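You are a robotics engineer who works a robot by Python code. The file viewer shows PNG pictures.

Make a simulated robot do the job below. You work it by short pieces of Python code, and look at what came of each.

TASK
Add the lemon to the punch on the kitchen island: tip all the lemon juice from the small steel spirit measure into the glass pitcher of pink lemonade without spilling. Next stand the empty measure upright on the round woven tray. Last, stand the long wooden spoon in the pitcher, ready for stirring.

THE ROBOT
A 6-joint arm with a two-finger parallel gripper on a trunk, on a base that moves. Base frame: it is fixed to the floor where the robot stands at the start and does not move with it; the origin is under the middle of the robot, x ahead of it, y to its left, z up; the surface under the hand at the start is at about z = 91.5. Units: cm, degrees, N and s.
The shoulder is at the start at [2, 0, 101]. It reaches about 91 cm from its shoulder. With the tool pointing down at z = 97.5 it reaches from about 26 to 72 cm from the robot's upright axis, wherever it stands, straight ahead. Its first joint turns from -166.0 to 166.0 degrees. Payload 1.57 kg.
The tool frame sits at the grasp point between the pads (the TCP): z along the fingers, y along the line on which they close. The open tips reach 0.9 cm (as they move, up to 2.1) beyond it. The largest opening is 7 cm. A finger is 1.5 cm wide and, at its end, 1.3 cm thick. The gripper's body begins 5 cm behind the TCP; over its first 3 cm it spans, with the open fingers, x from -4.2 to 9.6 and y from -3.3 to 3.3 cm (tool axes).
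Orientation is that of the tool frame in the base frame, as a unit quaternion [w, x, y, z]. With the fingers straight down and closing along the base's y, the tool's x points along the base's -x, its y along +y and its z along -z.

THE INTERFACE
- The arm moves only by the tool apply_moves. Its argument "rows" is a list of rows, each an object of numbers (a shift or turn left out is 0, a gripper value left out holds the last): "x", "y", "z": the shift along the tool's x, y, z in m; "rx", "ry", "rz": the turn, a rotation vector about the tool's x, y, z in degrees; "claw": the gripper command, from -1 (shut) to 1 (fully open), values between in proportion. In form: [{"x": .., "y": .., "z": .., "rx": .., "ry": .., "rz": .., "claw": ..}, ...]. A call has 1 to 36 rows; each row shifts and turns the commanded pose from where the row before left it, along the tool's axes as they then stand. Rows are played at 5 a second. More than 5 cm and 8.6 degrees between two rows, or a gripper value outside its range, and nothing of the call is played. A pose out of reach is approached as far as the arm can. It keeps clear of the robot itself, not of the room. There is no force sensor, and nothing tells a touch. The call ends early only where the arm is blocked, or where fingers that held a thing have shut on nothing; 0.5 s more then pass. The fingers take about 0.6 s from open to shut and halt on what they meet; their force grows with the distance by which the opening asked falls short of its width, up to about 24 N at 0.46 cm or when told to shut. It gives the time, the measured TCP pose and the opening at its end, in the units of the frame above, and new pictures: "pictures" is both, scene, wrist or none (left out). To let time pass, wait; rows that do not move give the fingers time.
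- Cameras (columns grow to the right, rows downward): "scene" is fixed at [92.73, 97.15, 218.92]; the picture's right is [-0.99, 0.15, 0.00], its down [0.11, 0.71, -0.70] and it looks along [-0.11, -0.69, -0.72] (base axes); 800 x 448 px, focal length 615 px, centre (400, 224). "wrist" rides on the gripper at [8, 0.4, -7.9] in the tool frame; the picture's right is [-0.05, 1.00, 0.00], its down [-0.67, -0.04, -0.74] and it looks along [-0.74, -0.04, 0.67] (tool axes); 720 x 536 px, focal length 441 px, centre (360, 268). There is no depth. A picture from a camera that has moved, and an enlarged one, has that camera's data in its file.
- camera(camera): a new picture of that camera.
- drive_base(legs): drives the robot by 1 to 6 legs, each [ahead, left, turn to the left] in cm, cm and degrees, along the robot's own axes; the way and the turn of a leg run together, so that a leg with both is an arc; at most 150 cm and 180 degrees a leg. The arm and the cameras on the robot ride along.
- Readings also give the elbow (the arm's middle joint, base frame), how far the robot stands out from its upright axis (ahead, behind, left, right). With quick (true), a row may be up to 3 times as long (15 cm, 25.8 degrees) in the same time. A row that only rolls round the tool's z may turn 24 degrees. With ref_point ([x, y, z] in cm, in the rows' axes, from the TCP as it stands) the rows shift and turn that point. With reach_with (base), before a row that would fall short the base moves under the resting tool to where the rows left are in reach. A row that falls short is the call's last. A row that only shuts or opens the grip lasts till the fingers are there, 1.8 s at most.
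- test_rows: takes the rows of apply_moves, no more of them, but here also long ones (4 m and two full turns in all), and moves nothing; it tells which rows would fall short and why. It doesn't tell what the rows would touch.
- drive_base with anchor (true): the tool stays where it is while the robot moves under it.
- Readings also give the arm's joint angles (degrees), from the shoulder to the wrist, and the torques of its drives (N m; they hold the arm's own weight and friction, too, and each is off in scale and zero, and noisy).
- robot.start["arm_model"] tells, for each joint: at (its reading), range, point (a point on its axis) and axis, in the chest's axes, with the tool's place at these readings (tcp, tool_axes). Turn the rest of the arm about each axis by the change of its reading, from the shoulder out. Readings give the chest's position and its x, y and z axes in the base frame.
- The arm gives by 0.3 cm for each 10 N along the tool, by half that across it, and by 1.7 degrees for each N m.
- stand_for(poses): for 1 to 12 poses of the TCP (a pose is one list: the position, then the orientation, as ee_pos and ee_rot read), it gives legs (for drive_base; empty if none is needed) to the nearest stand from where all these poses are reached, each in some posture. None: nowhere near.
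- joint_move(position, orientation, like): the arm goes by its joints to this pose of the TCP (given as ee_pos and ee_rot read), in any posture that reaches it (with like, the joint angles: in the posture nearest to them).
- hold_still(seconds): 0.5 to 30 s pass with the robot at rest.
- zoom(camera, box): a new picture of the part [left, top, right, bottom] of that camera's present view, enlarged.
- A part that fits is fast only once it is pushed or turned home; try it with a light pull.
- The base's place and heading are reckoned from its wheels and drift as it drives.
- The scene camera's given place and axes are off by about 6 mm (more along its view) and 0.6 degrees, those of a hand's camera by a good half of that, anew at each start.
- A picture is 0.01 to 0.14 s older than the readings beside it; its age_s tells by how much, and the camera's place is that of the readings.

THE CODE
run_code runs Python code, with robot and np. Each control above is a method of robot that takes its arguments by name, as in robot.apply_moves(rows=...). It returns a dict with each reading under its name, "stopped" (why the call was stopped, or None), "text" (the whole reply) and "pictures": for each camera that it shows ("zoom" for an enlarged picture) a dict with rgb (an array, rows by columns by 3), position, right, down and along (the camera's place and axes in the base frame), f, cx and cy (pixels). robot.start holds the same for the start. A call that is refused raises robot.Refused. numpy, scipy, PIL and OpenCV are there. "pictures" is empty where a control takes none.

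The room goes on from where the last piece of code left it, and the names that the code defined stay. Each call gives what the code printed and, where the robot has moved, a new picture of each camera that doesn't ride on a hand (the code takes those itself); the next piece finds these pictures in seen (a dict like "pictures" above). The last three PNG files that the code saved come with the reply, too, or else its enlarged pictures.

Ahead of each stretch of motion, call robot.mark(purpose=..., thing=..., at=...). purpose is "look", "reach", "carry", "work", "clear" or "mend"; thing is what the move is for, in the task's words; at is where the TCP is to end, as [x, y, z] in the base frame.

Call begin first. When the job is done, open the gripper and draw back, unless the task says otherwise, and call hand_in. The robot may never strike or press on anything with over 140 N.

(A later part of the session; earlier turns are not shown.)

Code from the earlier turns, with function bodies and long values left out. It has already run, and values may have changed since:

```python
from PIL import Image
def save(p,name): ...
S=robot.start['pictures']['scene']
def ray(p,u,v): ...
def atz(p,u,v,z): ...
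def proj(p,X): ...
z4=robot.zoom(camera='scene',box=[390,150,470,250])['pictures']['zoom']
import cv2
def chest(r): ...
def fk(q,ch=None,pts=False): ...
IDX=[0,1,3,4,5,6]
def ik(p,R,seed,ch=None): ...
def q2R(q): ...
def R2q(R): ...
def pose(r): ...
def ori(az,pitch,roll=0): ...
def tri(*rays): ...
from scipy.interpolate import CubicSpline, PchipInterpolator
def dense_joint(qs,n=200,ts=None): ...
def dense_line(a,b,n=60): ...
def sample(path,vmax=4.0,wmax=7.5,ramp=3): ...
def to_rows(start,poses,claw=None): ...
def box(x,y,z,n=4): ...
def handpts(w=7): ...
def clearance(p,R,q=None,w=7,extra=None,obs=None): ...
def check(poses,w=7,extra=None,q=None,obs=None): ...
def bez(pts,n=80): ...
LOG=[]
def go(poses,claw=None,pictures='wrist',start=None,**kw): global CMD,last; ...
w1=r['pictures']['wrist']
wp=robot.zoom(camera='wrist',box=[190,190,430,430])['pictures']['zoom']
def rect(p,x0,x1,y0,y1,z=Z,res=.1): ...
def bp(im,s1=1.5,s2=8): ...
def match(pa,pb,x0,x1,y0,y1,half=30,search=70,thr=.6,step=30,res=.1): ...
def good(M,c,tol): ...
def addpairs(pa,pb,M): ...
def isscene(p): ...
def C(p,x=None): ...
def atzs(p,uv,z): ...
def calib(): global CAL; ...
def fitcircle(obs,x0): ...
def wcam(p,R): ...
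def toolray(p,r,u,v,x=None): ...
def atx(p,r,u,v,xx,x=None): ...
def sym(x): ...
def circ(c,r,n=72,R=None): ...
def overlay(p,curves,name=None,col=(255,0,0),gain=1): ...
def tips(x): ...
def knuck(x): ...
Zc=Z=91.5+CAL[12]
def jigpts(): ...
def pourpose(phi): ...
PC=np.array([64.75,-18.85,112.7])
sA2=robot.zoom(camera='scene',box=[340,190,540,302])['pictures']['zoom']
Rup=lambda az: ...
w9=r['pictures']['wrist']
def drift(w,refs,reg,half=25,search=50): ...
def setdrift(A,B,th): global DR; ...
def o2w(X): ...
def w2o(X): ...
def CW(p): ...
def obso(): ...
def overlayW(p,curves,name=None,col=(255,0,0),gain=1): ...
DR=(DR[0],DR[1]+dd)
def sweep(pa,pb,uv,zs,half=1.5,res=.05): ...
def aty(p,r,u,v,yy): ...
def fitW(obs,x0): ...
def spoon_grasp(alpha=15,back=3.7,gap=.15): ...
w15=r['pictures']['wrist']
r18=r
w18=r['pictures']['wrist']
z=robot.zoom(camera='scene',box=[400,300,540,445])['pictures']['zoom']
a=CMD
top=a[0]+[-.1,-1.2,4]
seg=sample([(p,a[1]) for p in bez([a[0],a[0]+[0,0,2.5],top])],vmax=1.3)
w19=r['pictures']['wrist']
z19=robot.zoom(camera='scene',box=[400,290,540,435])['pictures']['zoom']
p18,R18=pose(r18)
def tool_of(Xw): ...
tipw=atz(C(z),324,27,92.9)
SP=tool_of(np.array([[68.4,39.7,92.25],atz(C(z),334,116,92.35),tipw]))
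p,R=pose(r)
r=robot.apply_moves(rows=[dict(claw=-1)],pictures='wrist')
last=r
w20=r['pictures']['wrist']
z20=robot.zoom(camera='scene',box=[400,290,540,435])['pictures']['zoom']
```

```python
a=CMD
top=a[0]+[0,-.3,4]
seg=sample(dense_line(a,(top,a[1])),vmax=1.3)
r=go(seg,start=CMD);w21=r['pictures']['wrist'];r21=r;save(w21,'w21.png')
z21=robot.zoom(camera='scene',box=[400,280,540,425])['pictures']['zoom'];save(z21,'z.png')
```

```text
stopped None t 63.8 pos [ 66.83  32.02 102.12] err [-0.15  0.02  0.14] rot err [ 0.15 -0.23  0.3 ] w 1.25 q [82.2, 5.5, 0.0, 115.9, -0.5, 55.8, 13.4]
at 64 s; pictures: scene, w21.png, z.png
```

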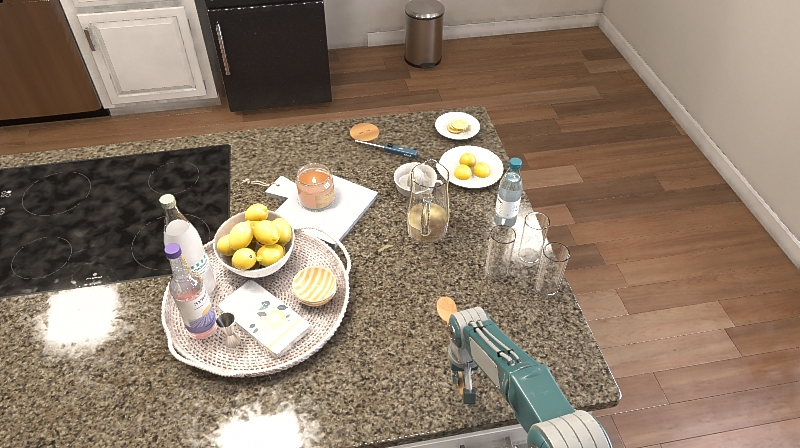

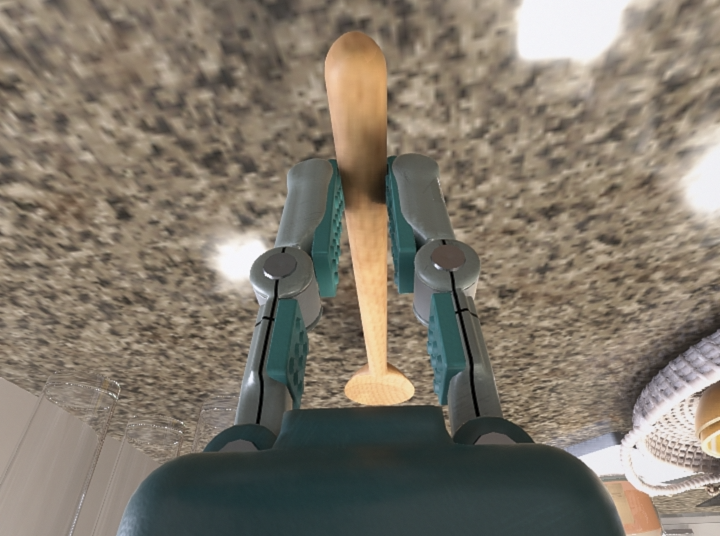

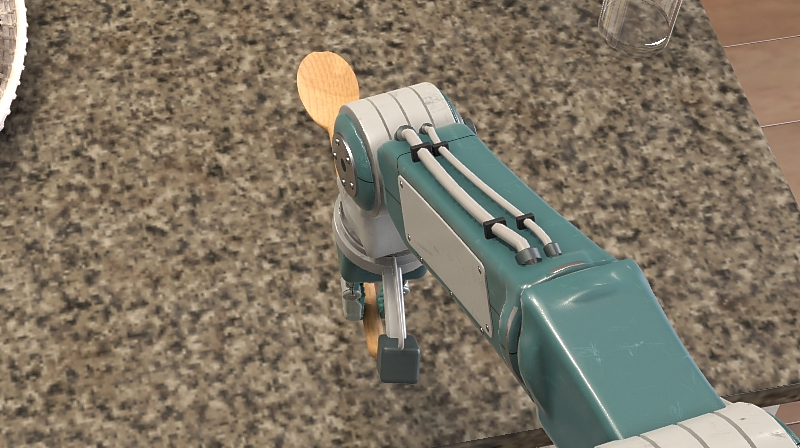

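```python
p21,R21=pose(r21)
def tool_of(Xw,r): p,R=pose(r);return (w2o(Xw)-p)@R
tt=tri(ray(CW(w21),381,405),ray(C(z21),321,52));nn=tri(ray(CW(w21),377,374),ray(C(z21),335,129));print(tt,nn)
TIP=tool_of(tt[0],r21);NK=tool_of(nn[0],r21);EN=aty(w21,r21,355,50,0);print(TIP,NK,EN,np.linalg.norm(TIP-[0,0,1.7]))
GP=np.array([0,0,1.65]);SU=(NK-GP)/np.linalg.norm(NK-GP);alpha=np.degrees(np.arcsin(SU[2]));print('alpha',alpha)
def spoonpts():
    t=np.linspace(0,2*np.pi,24,endpoint=False)[:,None]
    return np.vstack([np.linspace(GP-SU*4.2,NK,22),(NK+TIP)/2+np.cos(t)*(TIP-NK)/2+np.sin(t)*np.array([0,2.45,0])])
OBS=obso();pc=w2o(PC);print(pc)
SAZ=-103;hs=np.array([np.cos(np.radians(SAZ)),np.sin(np.radians(SAZ)),0])
def spose(tilt,s,zz):
    R=ori(SAZ,alpha-tilt,0);return np.r_[pc[:2],zz]+hs*s-R@TIP,R
e0=spose(42,-1.5,116.5);qe,e=ik(*e0,[82,33,0,68,-150,42,-30]);print(e0[0],qe,e)
a=pose(last);qa,_=ik(*a,np.array(last['joint angles']))
T=np.linspace(0,1,300);path=[]
for t in T:
    s1=1-(1-t)**1.6;s2=np.interp(t,T,np.cumsum(np.clip(T/.25,0,1))/np.clip(T/.25,0,1).sum())
    q=qa+(qe-qa)*np.array([t,t**1.8,0,s1,s2,t,s2]);path.append(fk(q))
seg=sample(path,vmax=3.5,wmax=7.5);print(len(seg))
q=qa
for p,R in seg:
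    q,e=ik(p,R,q);print(p,'tip',p+R@TIP,q[IDX].round(0),clearance(p,R,q,1.25,spoonpts()))
print(robot.test_rows(rows=to_rows(a,seg))['text'])
```

```text
(array([65.85,  8.75, 96.31]), [0.01, 0.01]) (array([66.54, 17.22, 97.72]), [0.11, 0.11])
[-25.13   0.2    7.06] [-16.72   0.17   5.23] [2.88 0.   3.69] 25.69845578189093
alpha 12.095774684846296
[ 63.2  -20.92 112.7 ]
[ 67.92  -1.33 134.76] [  80.02   32.46    0.     70.38 -153.23   48.11  -30.48] 4.131238699450385e-13
29
[ 66.91  31.43 102.67] tip [64.73  5.98 97.3 ] [ 82.   5. 115.  -1.  56.  13.] ('counter', 5.6)
[ 66.96  30.   104.  ] tip [65.04  4.32 99.76] [ 82.   6. 113.  -1.  55.  13.] ('counter', 8.1)
[ 66.63  27.77 106.13] tip [ 65.53   1.79 103.74] [ 82.   6. 109.  -4.  55.  12.] ('handle', 11.9)
[ 65.71  25.41 108.42] tip [ 66.11  -0.69 107.97] [ 82.   6. 105.  -9.  54.  11.] ('handle', 9.5)
[ 64.53  23.49 110.38] tip [ 66.67  -2.51 111.32] [ 82.   7. 102. -15.  54.   9.] ('handle', 7.8)
[ 63.3   21.87 112.15] tip [ 67.23  -3.88 113.94] [ 82.   7. 100. -21.  54.   7.] ('handle', 7.3)
[ 62.09  20.41 113.88] tip [ 67.78  -4.97 116.1 ] [ 82.   8.  98. -27.  54.   6.] ('handle', 7.8)
[ 60.96  18.99 115.68] tip [ 68.33  -5.94 118.01] [ 82.   9.  96. -33.  53.   4.] ('handle', 8.9)
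[ 59.92  17.62 117.55] tip [ 68.87  -6.81 119.67] [ 82.   9.  94. -39.  53.   2.] ('handle', 9.9)
[ 58.99  16.3  119.46] tip [ 69.37  -7.6  121.06] [ 81.  10.  92. -45.  53.   0.] ('handle', 10.8)
[ 58.2   15.04 121.4 ] tip [ 69.8   -8.33 122.19] [ 81.  11.  90. -51.  53.  -1.] ('handle', 11.4)
[ 57.54  13.83 123.34] tip [ 70.15  -9.03 123.07] [ 81.  12.  88. -58.  52.  -3.] ('handle', 11.8)
[ 57.04  12.68 125.25] tip [ 70.4   -9.69 123.7 ] [ 81.  13.  86. -64.  52.  -5.] ('handle', 12.1)
[ 56.7   11.59 127.1 ] tip [ 70.54 -10.35 124.1 ] [ 81.  14.  84. -70.  52.  -7.] ('handle', 12.3)
[ 56.53  10.54 128.89] tip [ 70.56 -10.99 124.29] [ 81.  15.  83. -76.  51.  -8.] ('handle', 12.4)
[ 56.53   9.53 130.57] tip [ 70.45 -11.65 124.29] [ 81.  16.  81. -83.  51. -10.] ('handle', 12.3)
[ 56.71   8.55 132.12] tip [ 70.22 -12.31 124.12] [ 81.  17.  80. -89.  51. -12.] ('rim', 12.0)
[ 57.06   7.6  133.52] tip [ 69.86 -12.97 123.82] [ 81.  18.  78. -95.  51. -14.] ('rim', 11.4)
[ 57.58   6.67 134.74] tip [ 69.4  -13.65 123.39] [  81.   20.   77. -101.   50.  -16.] ('rim', 10.8)
[ 58.26   5.75 135.77] tip [ 68.83 -14.33 122.87] [  81.   21.   76. -107.   50.  -17.] ('rim', 10.0)
[ 59.1    4.84 136.58] tip [ 68.19 -15.01 122.27] [  81.   22.   75. -113.   50.  -19.] ('rim', 9.3)
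[ 60.09   3.92 137.15] tip [ 67.49 -15.7  121.6 ] [  80.   24.   74. -119.   50.  -21.] ('rim', 8.5)
[ 61.22   3.   137.46] tip [ 66.74 -16.38 120.87] [  80.   25.   73. -125.   49.  -22.] ('rim', 7.8)
[ 62.47   2.08 137.49] tip [ 65.99 -17.06 120.09] [  80.   27.   72. -131.   49.  -24.] ('rim', 7.1)
[ 63.83   1.15 137.22] tip [ 65.25 -17.73 119.25] [  80.   28.   71. -137.   49.  -26.] ('rim', 6.3)
[ 65.29   0.22 136.62] tip [ 64.55 -18.39 118.34] [  80.   30.   71. -143.   49.  -28.] ('rim', 5.5)
[ 66.66  -0.6  135.79] tip [ 63.98 -18.97 117.43] [  80.   31.   71. -149.   48.  -29.] ('rim', 4.6)
[ 67.55  -1.12 135.09] tip [ 63.66 -19.32 116.79] [  80.   32.   70. -152.   48.  -30.] ('rim', 4.0)
[ 67.92  -1.33 134.76] tip [ 63.53 -19.46 116.5 ] [  80.   32.   70. -153.   48.  -30.] ('rim', 3.7)
every row is in reach
at 64 s; pictures: scene
```

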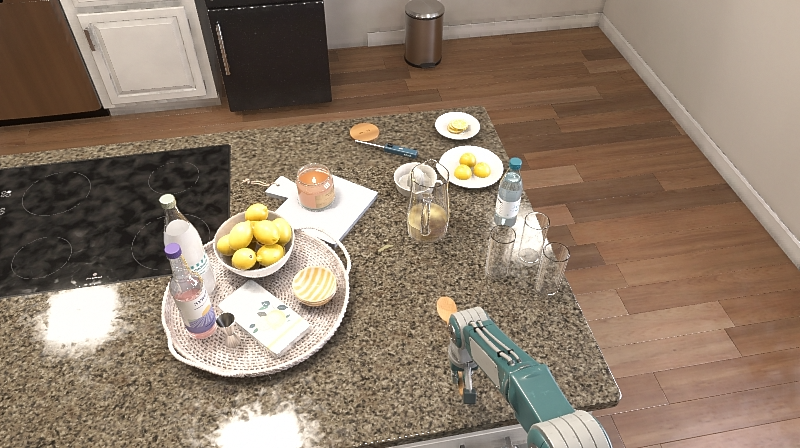

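```python
seg=sample(path,vmax=3.2,wmax=7.5,ramp=4)
robot.mark(purpose='carry',thing='long wooden spoon into the pitcher',at=[float(v) for v in spose(22,4.3,92.8)[0]])
r=go(seg);w22=r['pictures']['wrist'];r22=r
p,R=pose(r)
overlayW(w22,[circ(PC,4.93,40),circ([PC[0],PC[1],Zc],5.5,40)],'w22.png')
z22=robot.zoom(camera='scene',box=[370,130,510,255])['pictures']['zoom']
overlayW(z22,[o2w(p+spoonpts()@R.T)],'z.png');
w22z=robot.zoom(camera='wrist',box=[270,290,490,450])['pictures']['zoom'];save(w22z,'w22z.png')
```

```text
stopped None t 70.9 pos [ 68.1   -1.29 134.83] err [0.18 0.04 0.07] rot err [ 0.17  0.16 -0.13] w 1.25 q [79.9, 32.0, 0.0, 70.8, -153.1, 48.0, -30.8]
at 71 s; pictures: scene, w22.png, z.png, w22z.png
```

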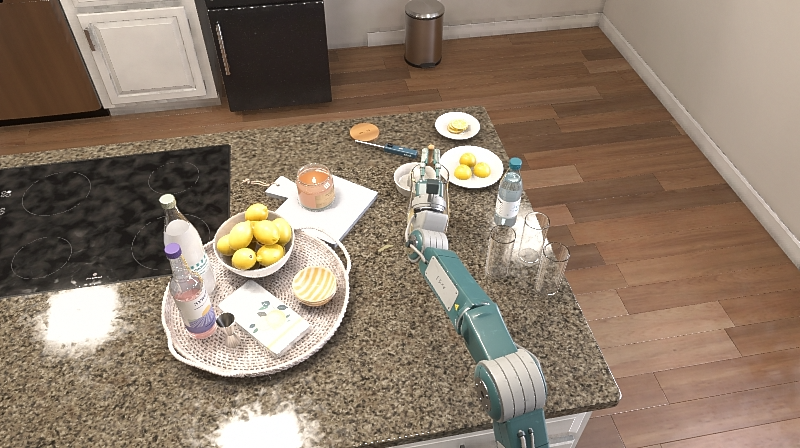

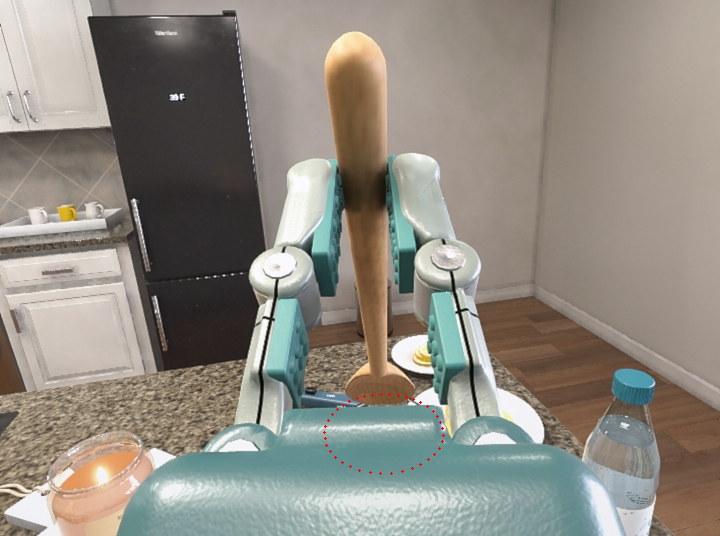

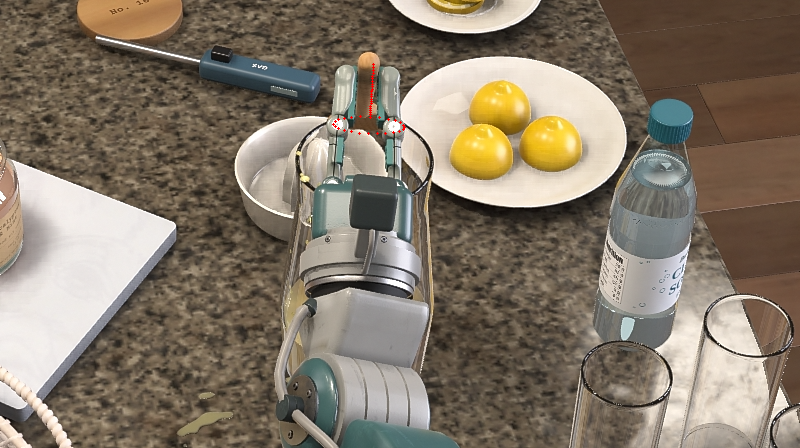

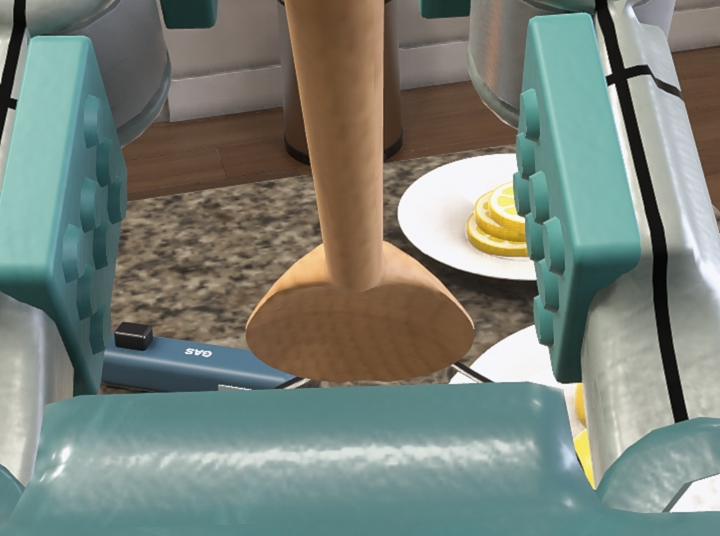

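```python
cap=tri(ray(C(z22),671,113),ray(C(w1),203,212));print(cap,proj(CW(w22),cap[0]),atz(CW(w22),634,377,cap[0][2]))
print('GAS label',atz(C(z22),276,79,93.5),atz(CW(w22z),198,353,93.5),atz(C(w9),515,13,93.5))
print('rim pts',[np.linalg.norm(atz(CW(w22z),u,v,112.8)[:2]-PC[:2]) for u,v in ((290,385),(470,374))],[atz(CW(w22z),u,v,112.8) for u,v in ((290,385),(470,374))],'spout',atz(C(z4),412,43,112.9))
p,R=pose(r22)
k=[atx(w22,r22,u,v,.9) for u,v in ((280,264),(447,257))];print(k,proj(C(z22),o2w(p+np.array(k)@R.T)))
Image.fromarray(np.hstack([cv2.resize(w15['rgb'][350:410,340:460],None,fx=6,fy=6,interpolation=cv2.INTER_CUBIC),cv2.resize(sA2['rgb'][110:230,250:450],None,fx=3,fy=3,interpolation=cv2.INTER_CUBIC)])).save('b.png')
print([(h,(proj(CW(w15),[PC[0],PC[1]+5.2,Zc+h])-[340,350])*6) for h in (0,.5,1)])
ft=PchipInterpolator([92,93,102.5,110,116.5],[20.5,21.1,28,36,42]);fs=PchipInterpolator([92,93,102.5,110,116.5],[3.95,3.9,2.6,.6,-1.5])
q=np.array(last['joint angles'])
for zz in np.linspace(116.5,92.5,9):
    pp,RR=spose(float(ft(zz)),float(fs(zz)),zz);q,e=ik(pp,RR,q);X=pp+spoonpts()@RR.T;m=(X[:,2]<113.2)&(X[:,2]>107)
    print(round(zz,1),pp,q[IDX].round(0),round(e,2),'radial',np.linalg.norm(X[m,:2]-pc[:2],axis=1).max(initial=0).round(1),clearance(pp,RR,q,4))
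```

```text
(array([ 41.96, -18.99, 114.24]), [0.01, 0.01]) [624.15 373.02] [ 41.62 -18.2  114.24]
GAS label [ 65.59 -52.09  93.5 ] [ 66.18 -52.89  93.5 ] [ 66.22 -53.54  93.5 ]
rim pts [np.float64(3.8151186010557803), np.float64(4.450549561057441)] [array([ 66.19, -22.38, 112.8 ]), array([ 61.24, -21.59, 112.8 ])] spout [ 63.16 -24.47 112.9 ]
[array([ 0.9 , -1.63, -2.06]), array([ 0.9 ,  1.72, -2.05])] [[342.83 128.77]
 [399.82 131.35]]
[(0, array([313.99,  98.04])), (0.5, array([315.35, 122.29])), (1, array([316.73, 146.75]))]
116.5 [ 67.92  -1.33 134.76] [  80.   32.   71. -153.   48.  -30.] 0.0 radial 0.0 ('handle', 20.8)
113.5 [ 67.5   -3.17 132.61] [  81.   35.   68. -152.   46.  -31.] 0.0 radial 0.0 ('handle', 18.3)
110.5 [ 67.07  -5.02 130.47] [  81.   38.   65. -151.   43.  -32.] 0.0 radial 2.8 ('handle', 15.9)
107.5 [ 66.62  -7.   128.37] [  82.   41.   61. -148.   40.  -33.] 0.0 radial 3.1 ('handle', 13.5)
104.5 [ 66.15  -9.02 126.25] [  82.   45.   57. -145.   36.  -36.] 0.0 radial 2.7 ('handle', 11.0)
101.5 [ 65.77 -10.67 123.93] [  83.   48.   53. -142.   33.  -38.] 0.0 radial 3.0 ('handle', 8.5)
98.5 [ 65.45 -12.06 121.46] [  83.   52.   50. -140.   31.  -40.] 0.0 radial 3.3 ('handle', 5.9)
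95.5 [ 65.17 -13.27 118.9 ] [  83.   55.   46. -138.   29.  -42.] 0.0 radial 3.6 ('handle', 3.2)
92.5 [ 64.93 -14.29 116.27] [  84.   58.   44. -136.   28.  -43.] 0.0 radial 3.8 ('handle', 0.6)
at 71 s; pictures: b.png
```

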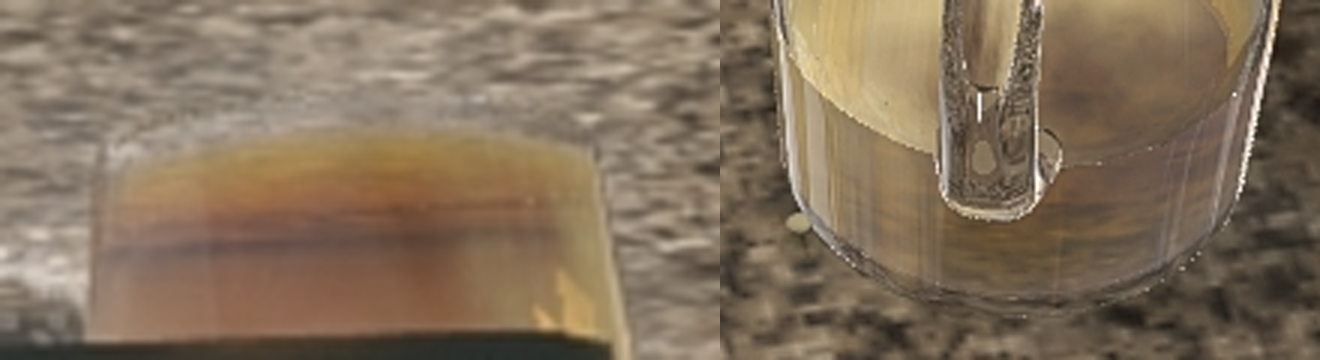

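```python
DR=(DR[0],DR[1]+[.33,-.5,0]);OBS=obso();pc=w2o(PC);print(pc)
ha=np.radians(76);nrm=np.array([np.sin(ha),-np.cos(ha),0]);HD=[]
for u,v in ((445,432),(490,436),(530,422),(560,390),(572,340),(560,280)):
    o,d=ray(C(wp),u,v);X=o+d*((PC-o)@nrm)/(d@nrm);HD.append(X);print(X,np.linalg.norm((X-PC)[:2]))
pp,RR=spose(21,3.95,92.4)
print('handle in tool frame',(w2o(np.array(HD))-pp)@RR)
print('near rim in tool frame',(np.r_[pc[:2],112.9]-hs*4.93-pp)@RR)
```

```text
[ 62.87 -20.42 112.7 ]
[ 66.02 -13.75 111.23] 5.255519840302671
[ 66.49 -11.88 111.24] 7.186033642772212
[ 66.92 -10.16 110.42] 8.959347785192513
[ 67.27  -8.76 108.73] 10.40396984422102
[ 67.45  -8.03 106.04] 11.153740549562631
[ 67.36  -8.37 102.67] 10.800437718011066
handle in tool frame [[ -5.1    0.05   0.89]
 [ -4.8   -0.01  -1.02]
 [ -5.33  -0.06  -2.9 ]
 [ -6.78  -0.1   -4.59]
 [ -9.32  -0.12  -5.74]
 [-12.7   -0.11  -5.91]]
near rim in tool frame [-3.5   0.2   1.46]
at 71 s; pictures: none, as the robot has not moved
```

```python
a=pose(last)
zs=np.linspace(116.5,93.1,120);path=[spose(float(ft(z_)),float(fs(z_)),z_) for z_ in zs]
off=a[0]-path[0][0]
path=[(p+off*max(0,1-i/25),R) for i,(p,R) in enumerate(path)]
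seg=sample(path,vmax=2.0,ramp=4)+[spose(21,3.9,z_) for z_ in (92.8,92.55,92.35)]
robot.mark(purpose='carry',thing='long wooden spoon into the pitcher',at=[float(v) for v in seg[-1][0]])
r=go(seg);w23=r['pictures']['wrist'];r23=r;print(r['joint torques'])
overlayW(w23,[circ(PC,4.93,40)],'w23.png')
z23=robot.zoom(camera='scene',box=[370,130,510,255])['pictures']['zoom'];save(z23,'z.png')
w23z=robot.zoom(camera='wrist',box=[270,290,490,450])['pictures']['zoom'];save(w23z,'w23z.png')
```

```text
stopped None t 74.8 pos [ 64.69 -13.85 116.16] err [ 0.06 -0.18  0.07] rot err [-0.44  0.06 -0.13] w 1.25 q [83.7, 56.3, 0.0, 47.1, -139.4, 29.7, -39.8]
[0.94, -34.23, 1.07, -7.7, -0.31, 1.14, -0.01]
at 75 s; pictures: scene, w23.png, z.png, w23z.png
```

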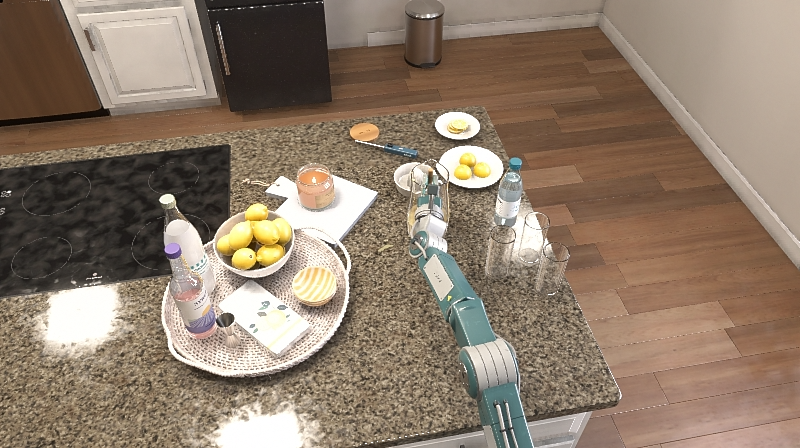

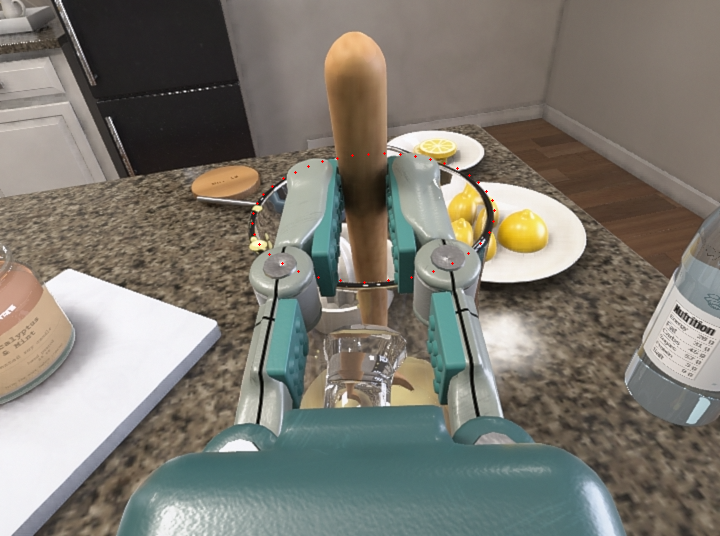

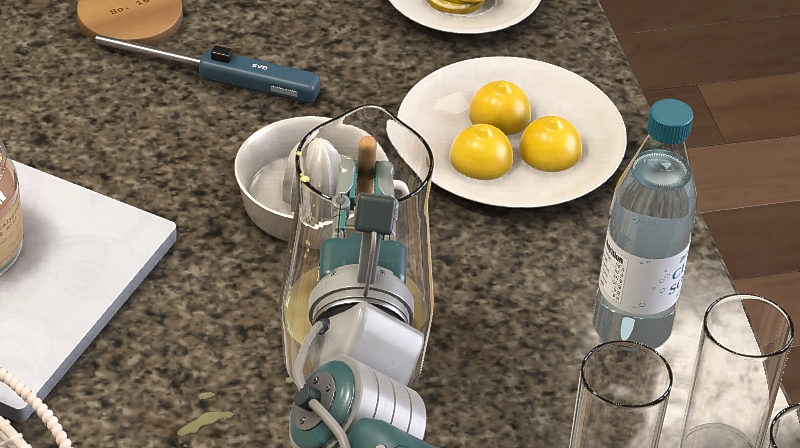

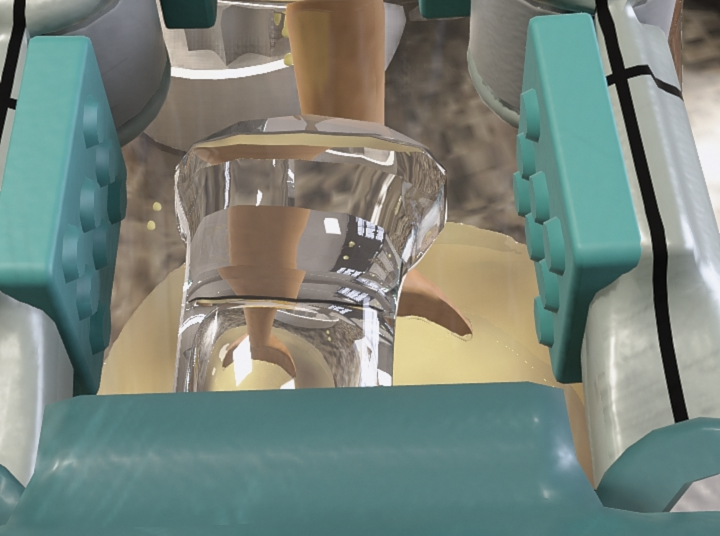

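```python
fin=spose(21.4,4.0,92.15)
robot.mark(purpose='clear',thing='long wooden spoon',at=[float(v) for v in fin[0]-hs*16+[0,0,3]])
r=go([fin]*8,claw=[None,None,-.6,-.5,-.3,0,.3,.3],start=CMD);w24=r['pictures']['wrist'];r24=r;print(r['joint torques'])
save(w24,'w24.png')
z24=robot.zoom(camera='scene',box=[370,130,510,255])['pictures']['zoom'];save(z24,'z.png')
```

```text
stopped None t 77.6 pos [ 64.65 -13.79 115.83] err [ 0.   -0.18  0.02] rot err [-0.26 -0.29 -0.06] w 4.56 q [83.7, 56.5, 0.0, 47.5, -140.2, 30.3, -38.7]
[0.75, -37.09, 1.22, -9.24, -0.39, 1.55, -0.05]
at 78 s; pictures: scene, w24.png, z.png
```

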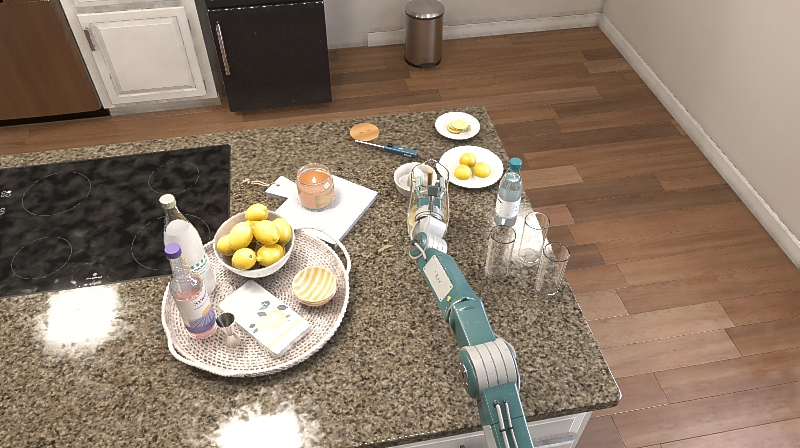

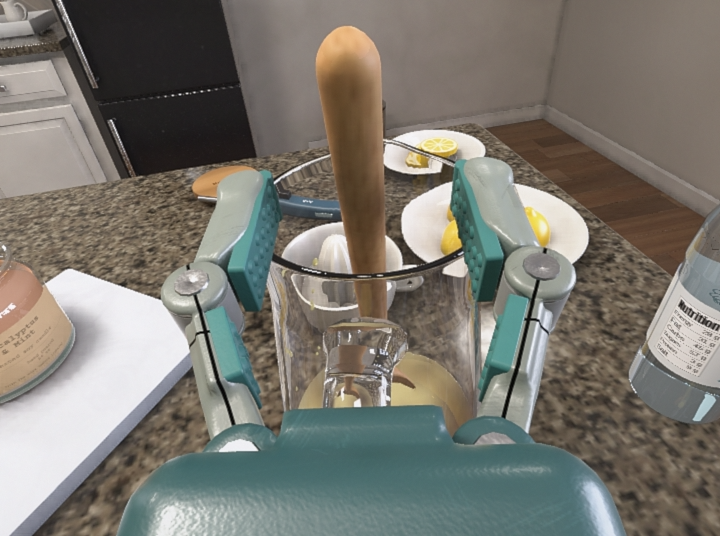

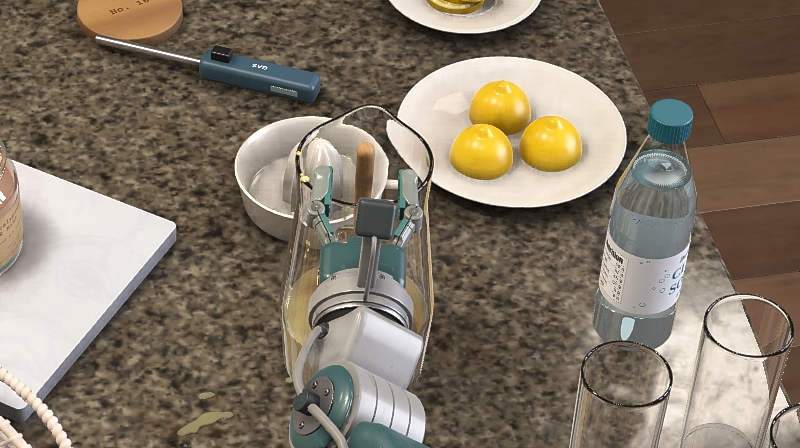

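```python
a=CMD
endp=a[0]-hs*27+[-2.5,0,2];endR=ori(SAZ-5,3,0)
path=list(zip(bez([a[0],a[0]-hs*12+[0,0,1],endp],80),[R for _,R in dense_line(a,(endp,endR),80)]))
seg=sample(path,vmax=3.8)
q=check(seg,w=7)
t=robot.test_rows(rows=to_rows(a,seg))['text'];print(t)
if 'every row' in t:
    robot.mark(purpose='clear',thing='long wooden spoon',at=[float(v) for v in endp])
    r=go(seg,claw=1,start=CMD);save(r['pictures']['wrist'],'w25.png')
    last=robot.hold_still(seconds=2)
    z=robot.zoom(camera='scene',box=[340,140,540,290])['pictures']['zoom'];save(z,'z.png')
    s=robot.camera(camera='scene')['pictures']['scene']
    d=np.abs(cv2.GaussianBlur(s['rgb'],(0,0),.8).astype(int)-cv2.GaussianBlur(S['rgb'],(0,0),.8).astype(int)).max(2)
    Image.fromarray(np.clip(d*5,0,255).astype(np.uint8)).save('d2.png')
```

```text
[ 64.83 -12.79 115.88] [  83.   54.   52. -141.   32.  -38.] e0.00 ('handle', 1.3)
[ 65.26 -10.8  116.05] [  83.   49.   60. -141.   34.  -37.] e0.00 ('handle', 3.4)
[ 65.88  -7.63 116.3 ] [  82.   43.   70. -141.   37.  -36.] e0.00 ('handle', 5.3)
[ 66.47  -4.09 116.59] [  80.   37.   79. -139.   39.  -36.] e0.00 ('handle', 7.5)
[ 66.98  -0.53 116.86] [  79.   31.   88. -137.   41.  -37.] e0.00 ('handle', 10.2)
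[ 67.41   3.03 117.12] [  78.   26.   95. -134.   42.  -38.] e0.00 ('handle', 13.3)
[ 67.77   6.61 117.38] [  76.   20.  102. -132.   43.  -39.] e0.00 ('handle', 16.5)
[ 68.03   9.83 117.61] [  75.   16.  107. -129.   44.  -41.] e0.00 ('g1', 19.3)
[ 68.17  11.86 117.75] [  74.   13.  111. -127.   44.  -42.] e0.00 ('g1', 20.7)
[ 68.22  12.7  117.81] [  73.   12.  112. -126.   45.  -42.] e0.00 ('counter', 21.1)
every row is in reach
stopped None t 83.8 pos [ 68.29  12.56 117.47] err [ 0.07 -0.14 -0.34] rot err [-0.4  -0.4   0.38] w 7.01 q [73.4, 12.5, 0.0, 111.6, -127.3, 44.5, -40.8]
at 86 s; pictures: scene, w25.png, z.png, d2.png
```

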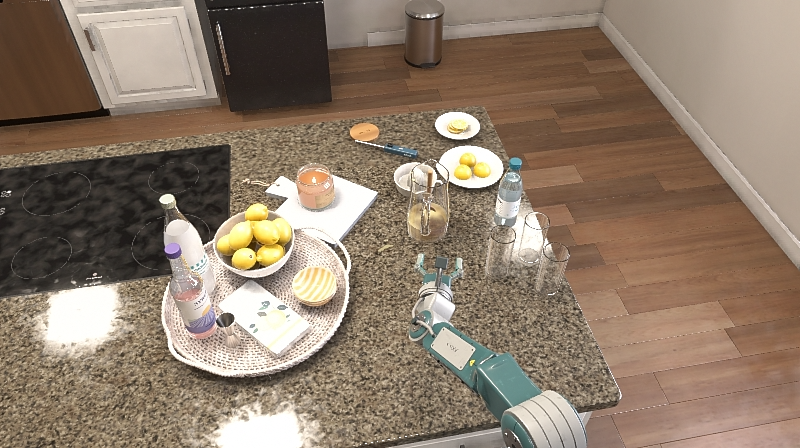

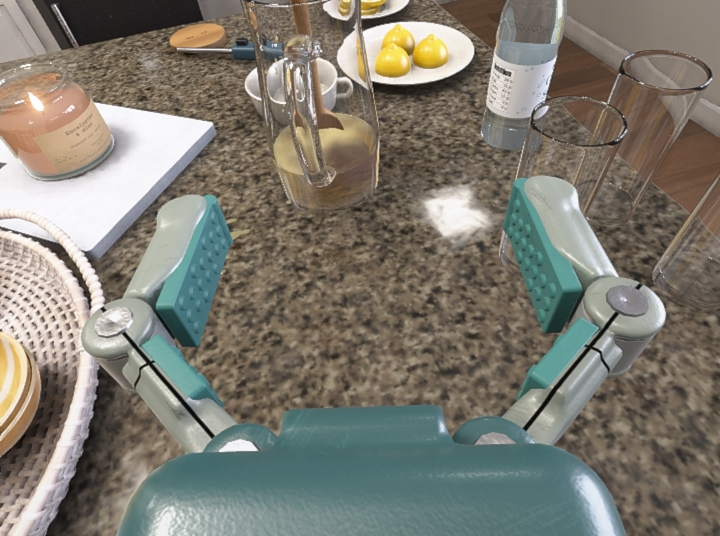

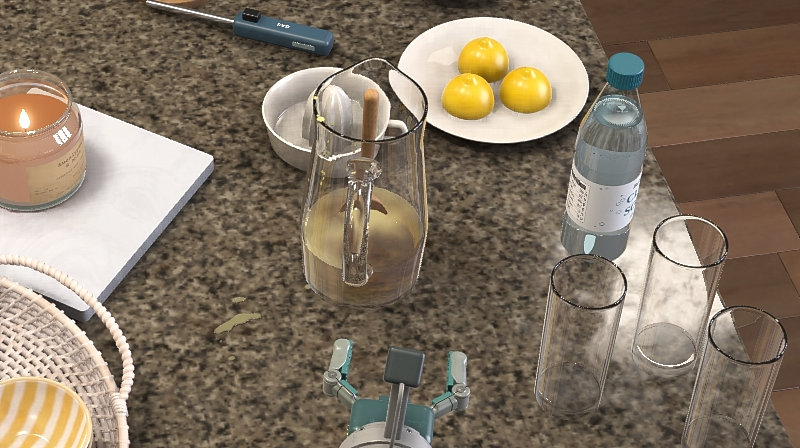

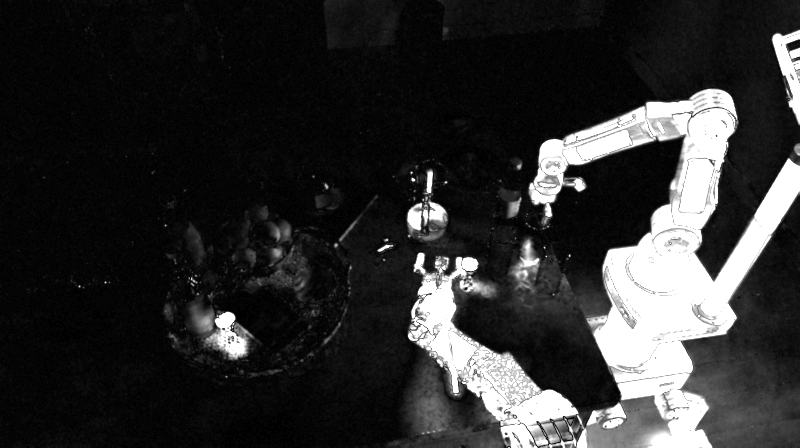

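Request:
hand_in()

```text
Handed in.
```

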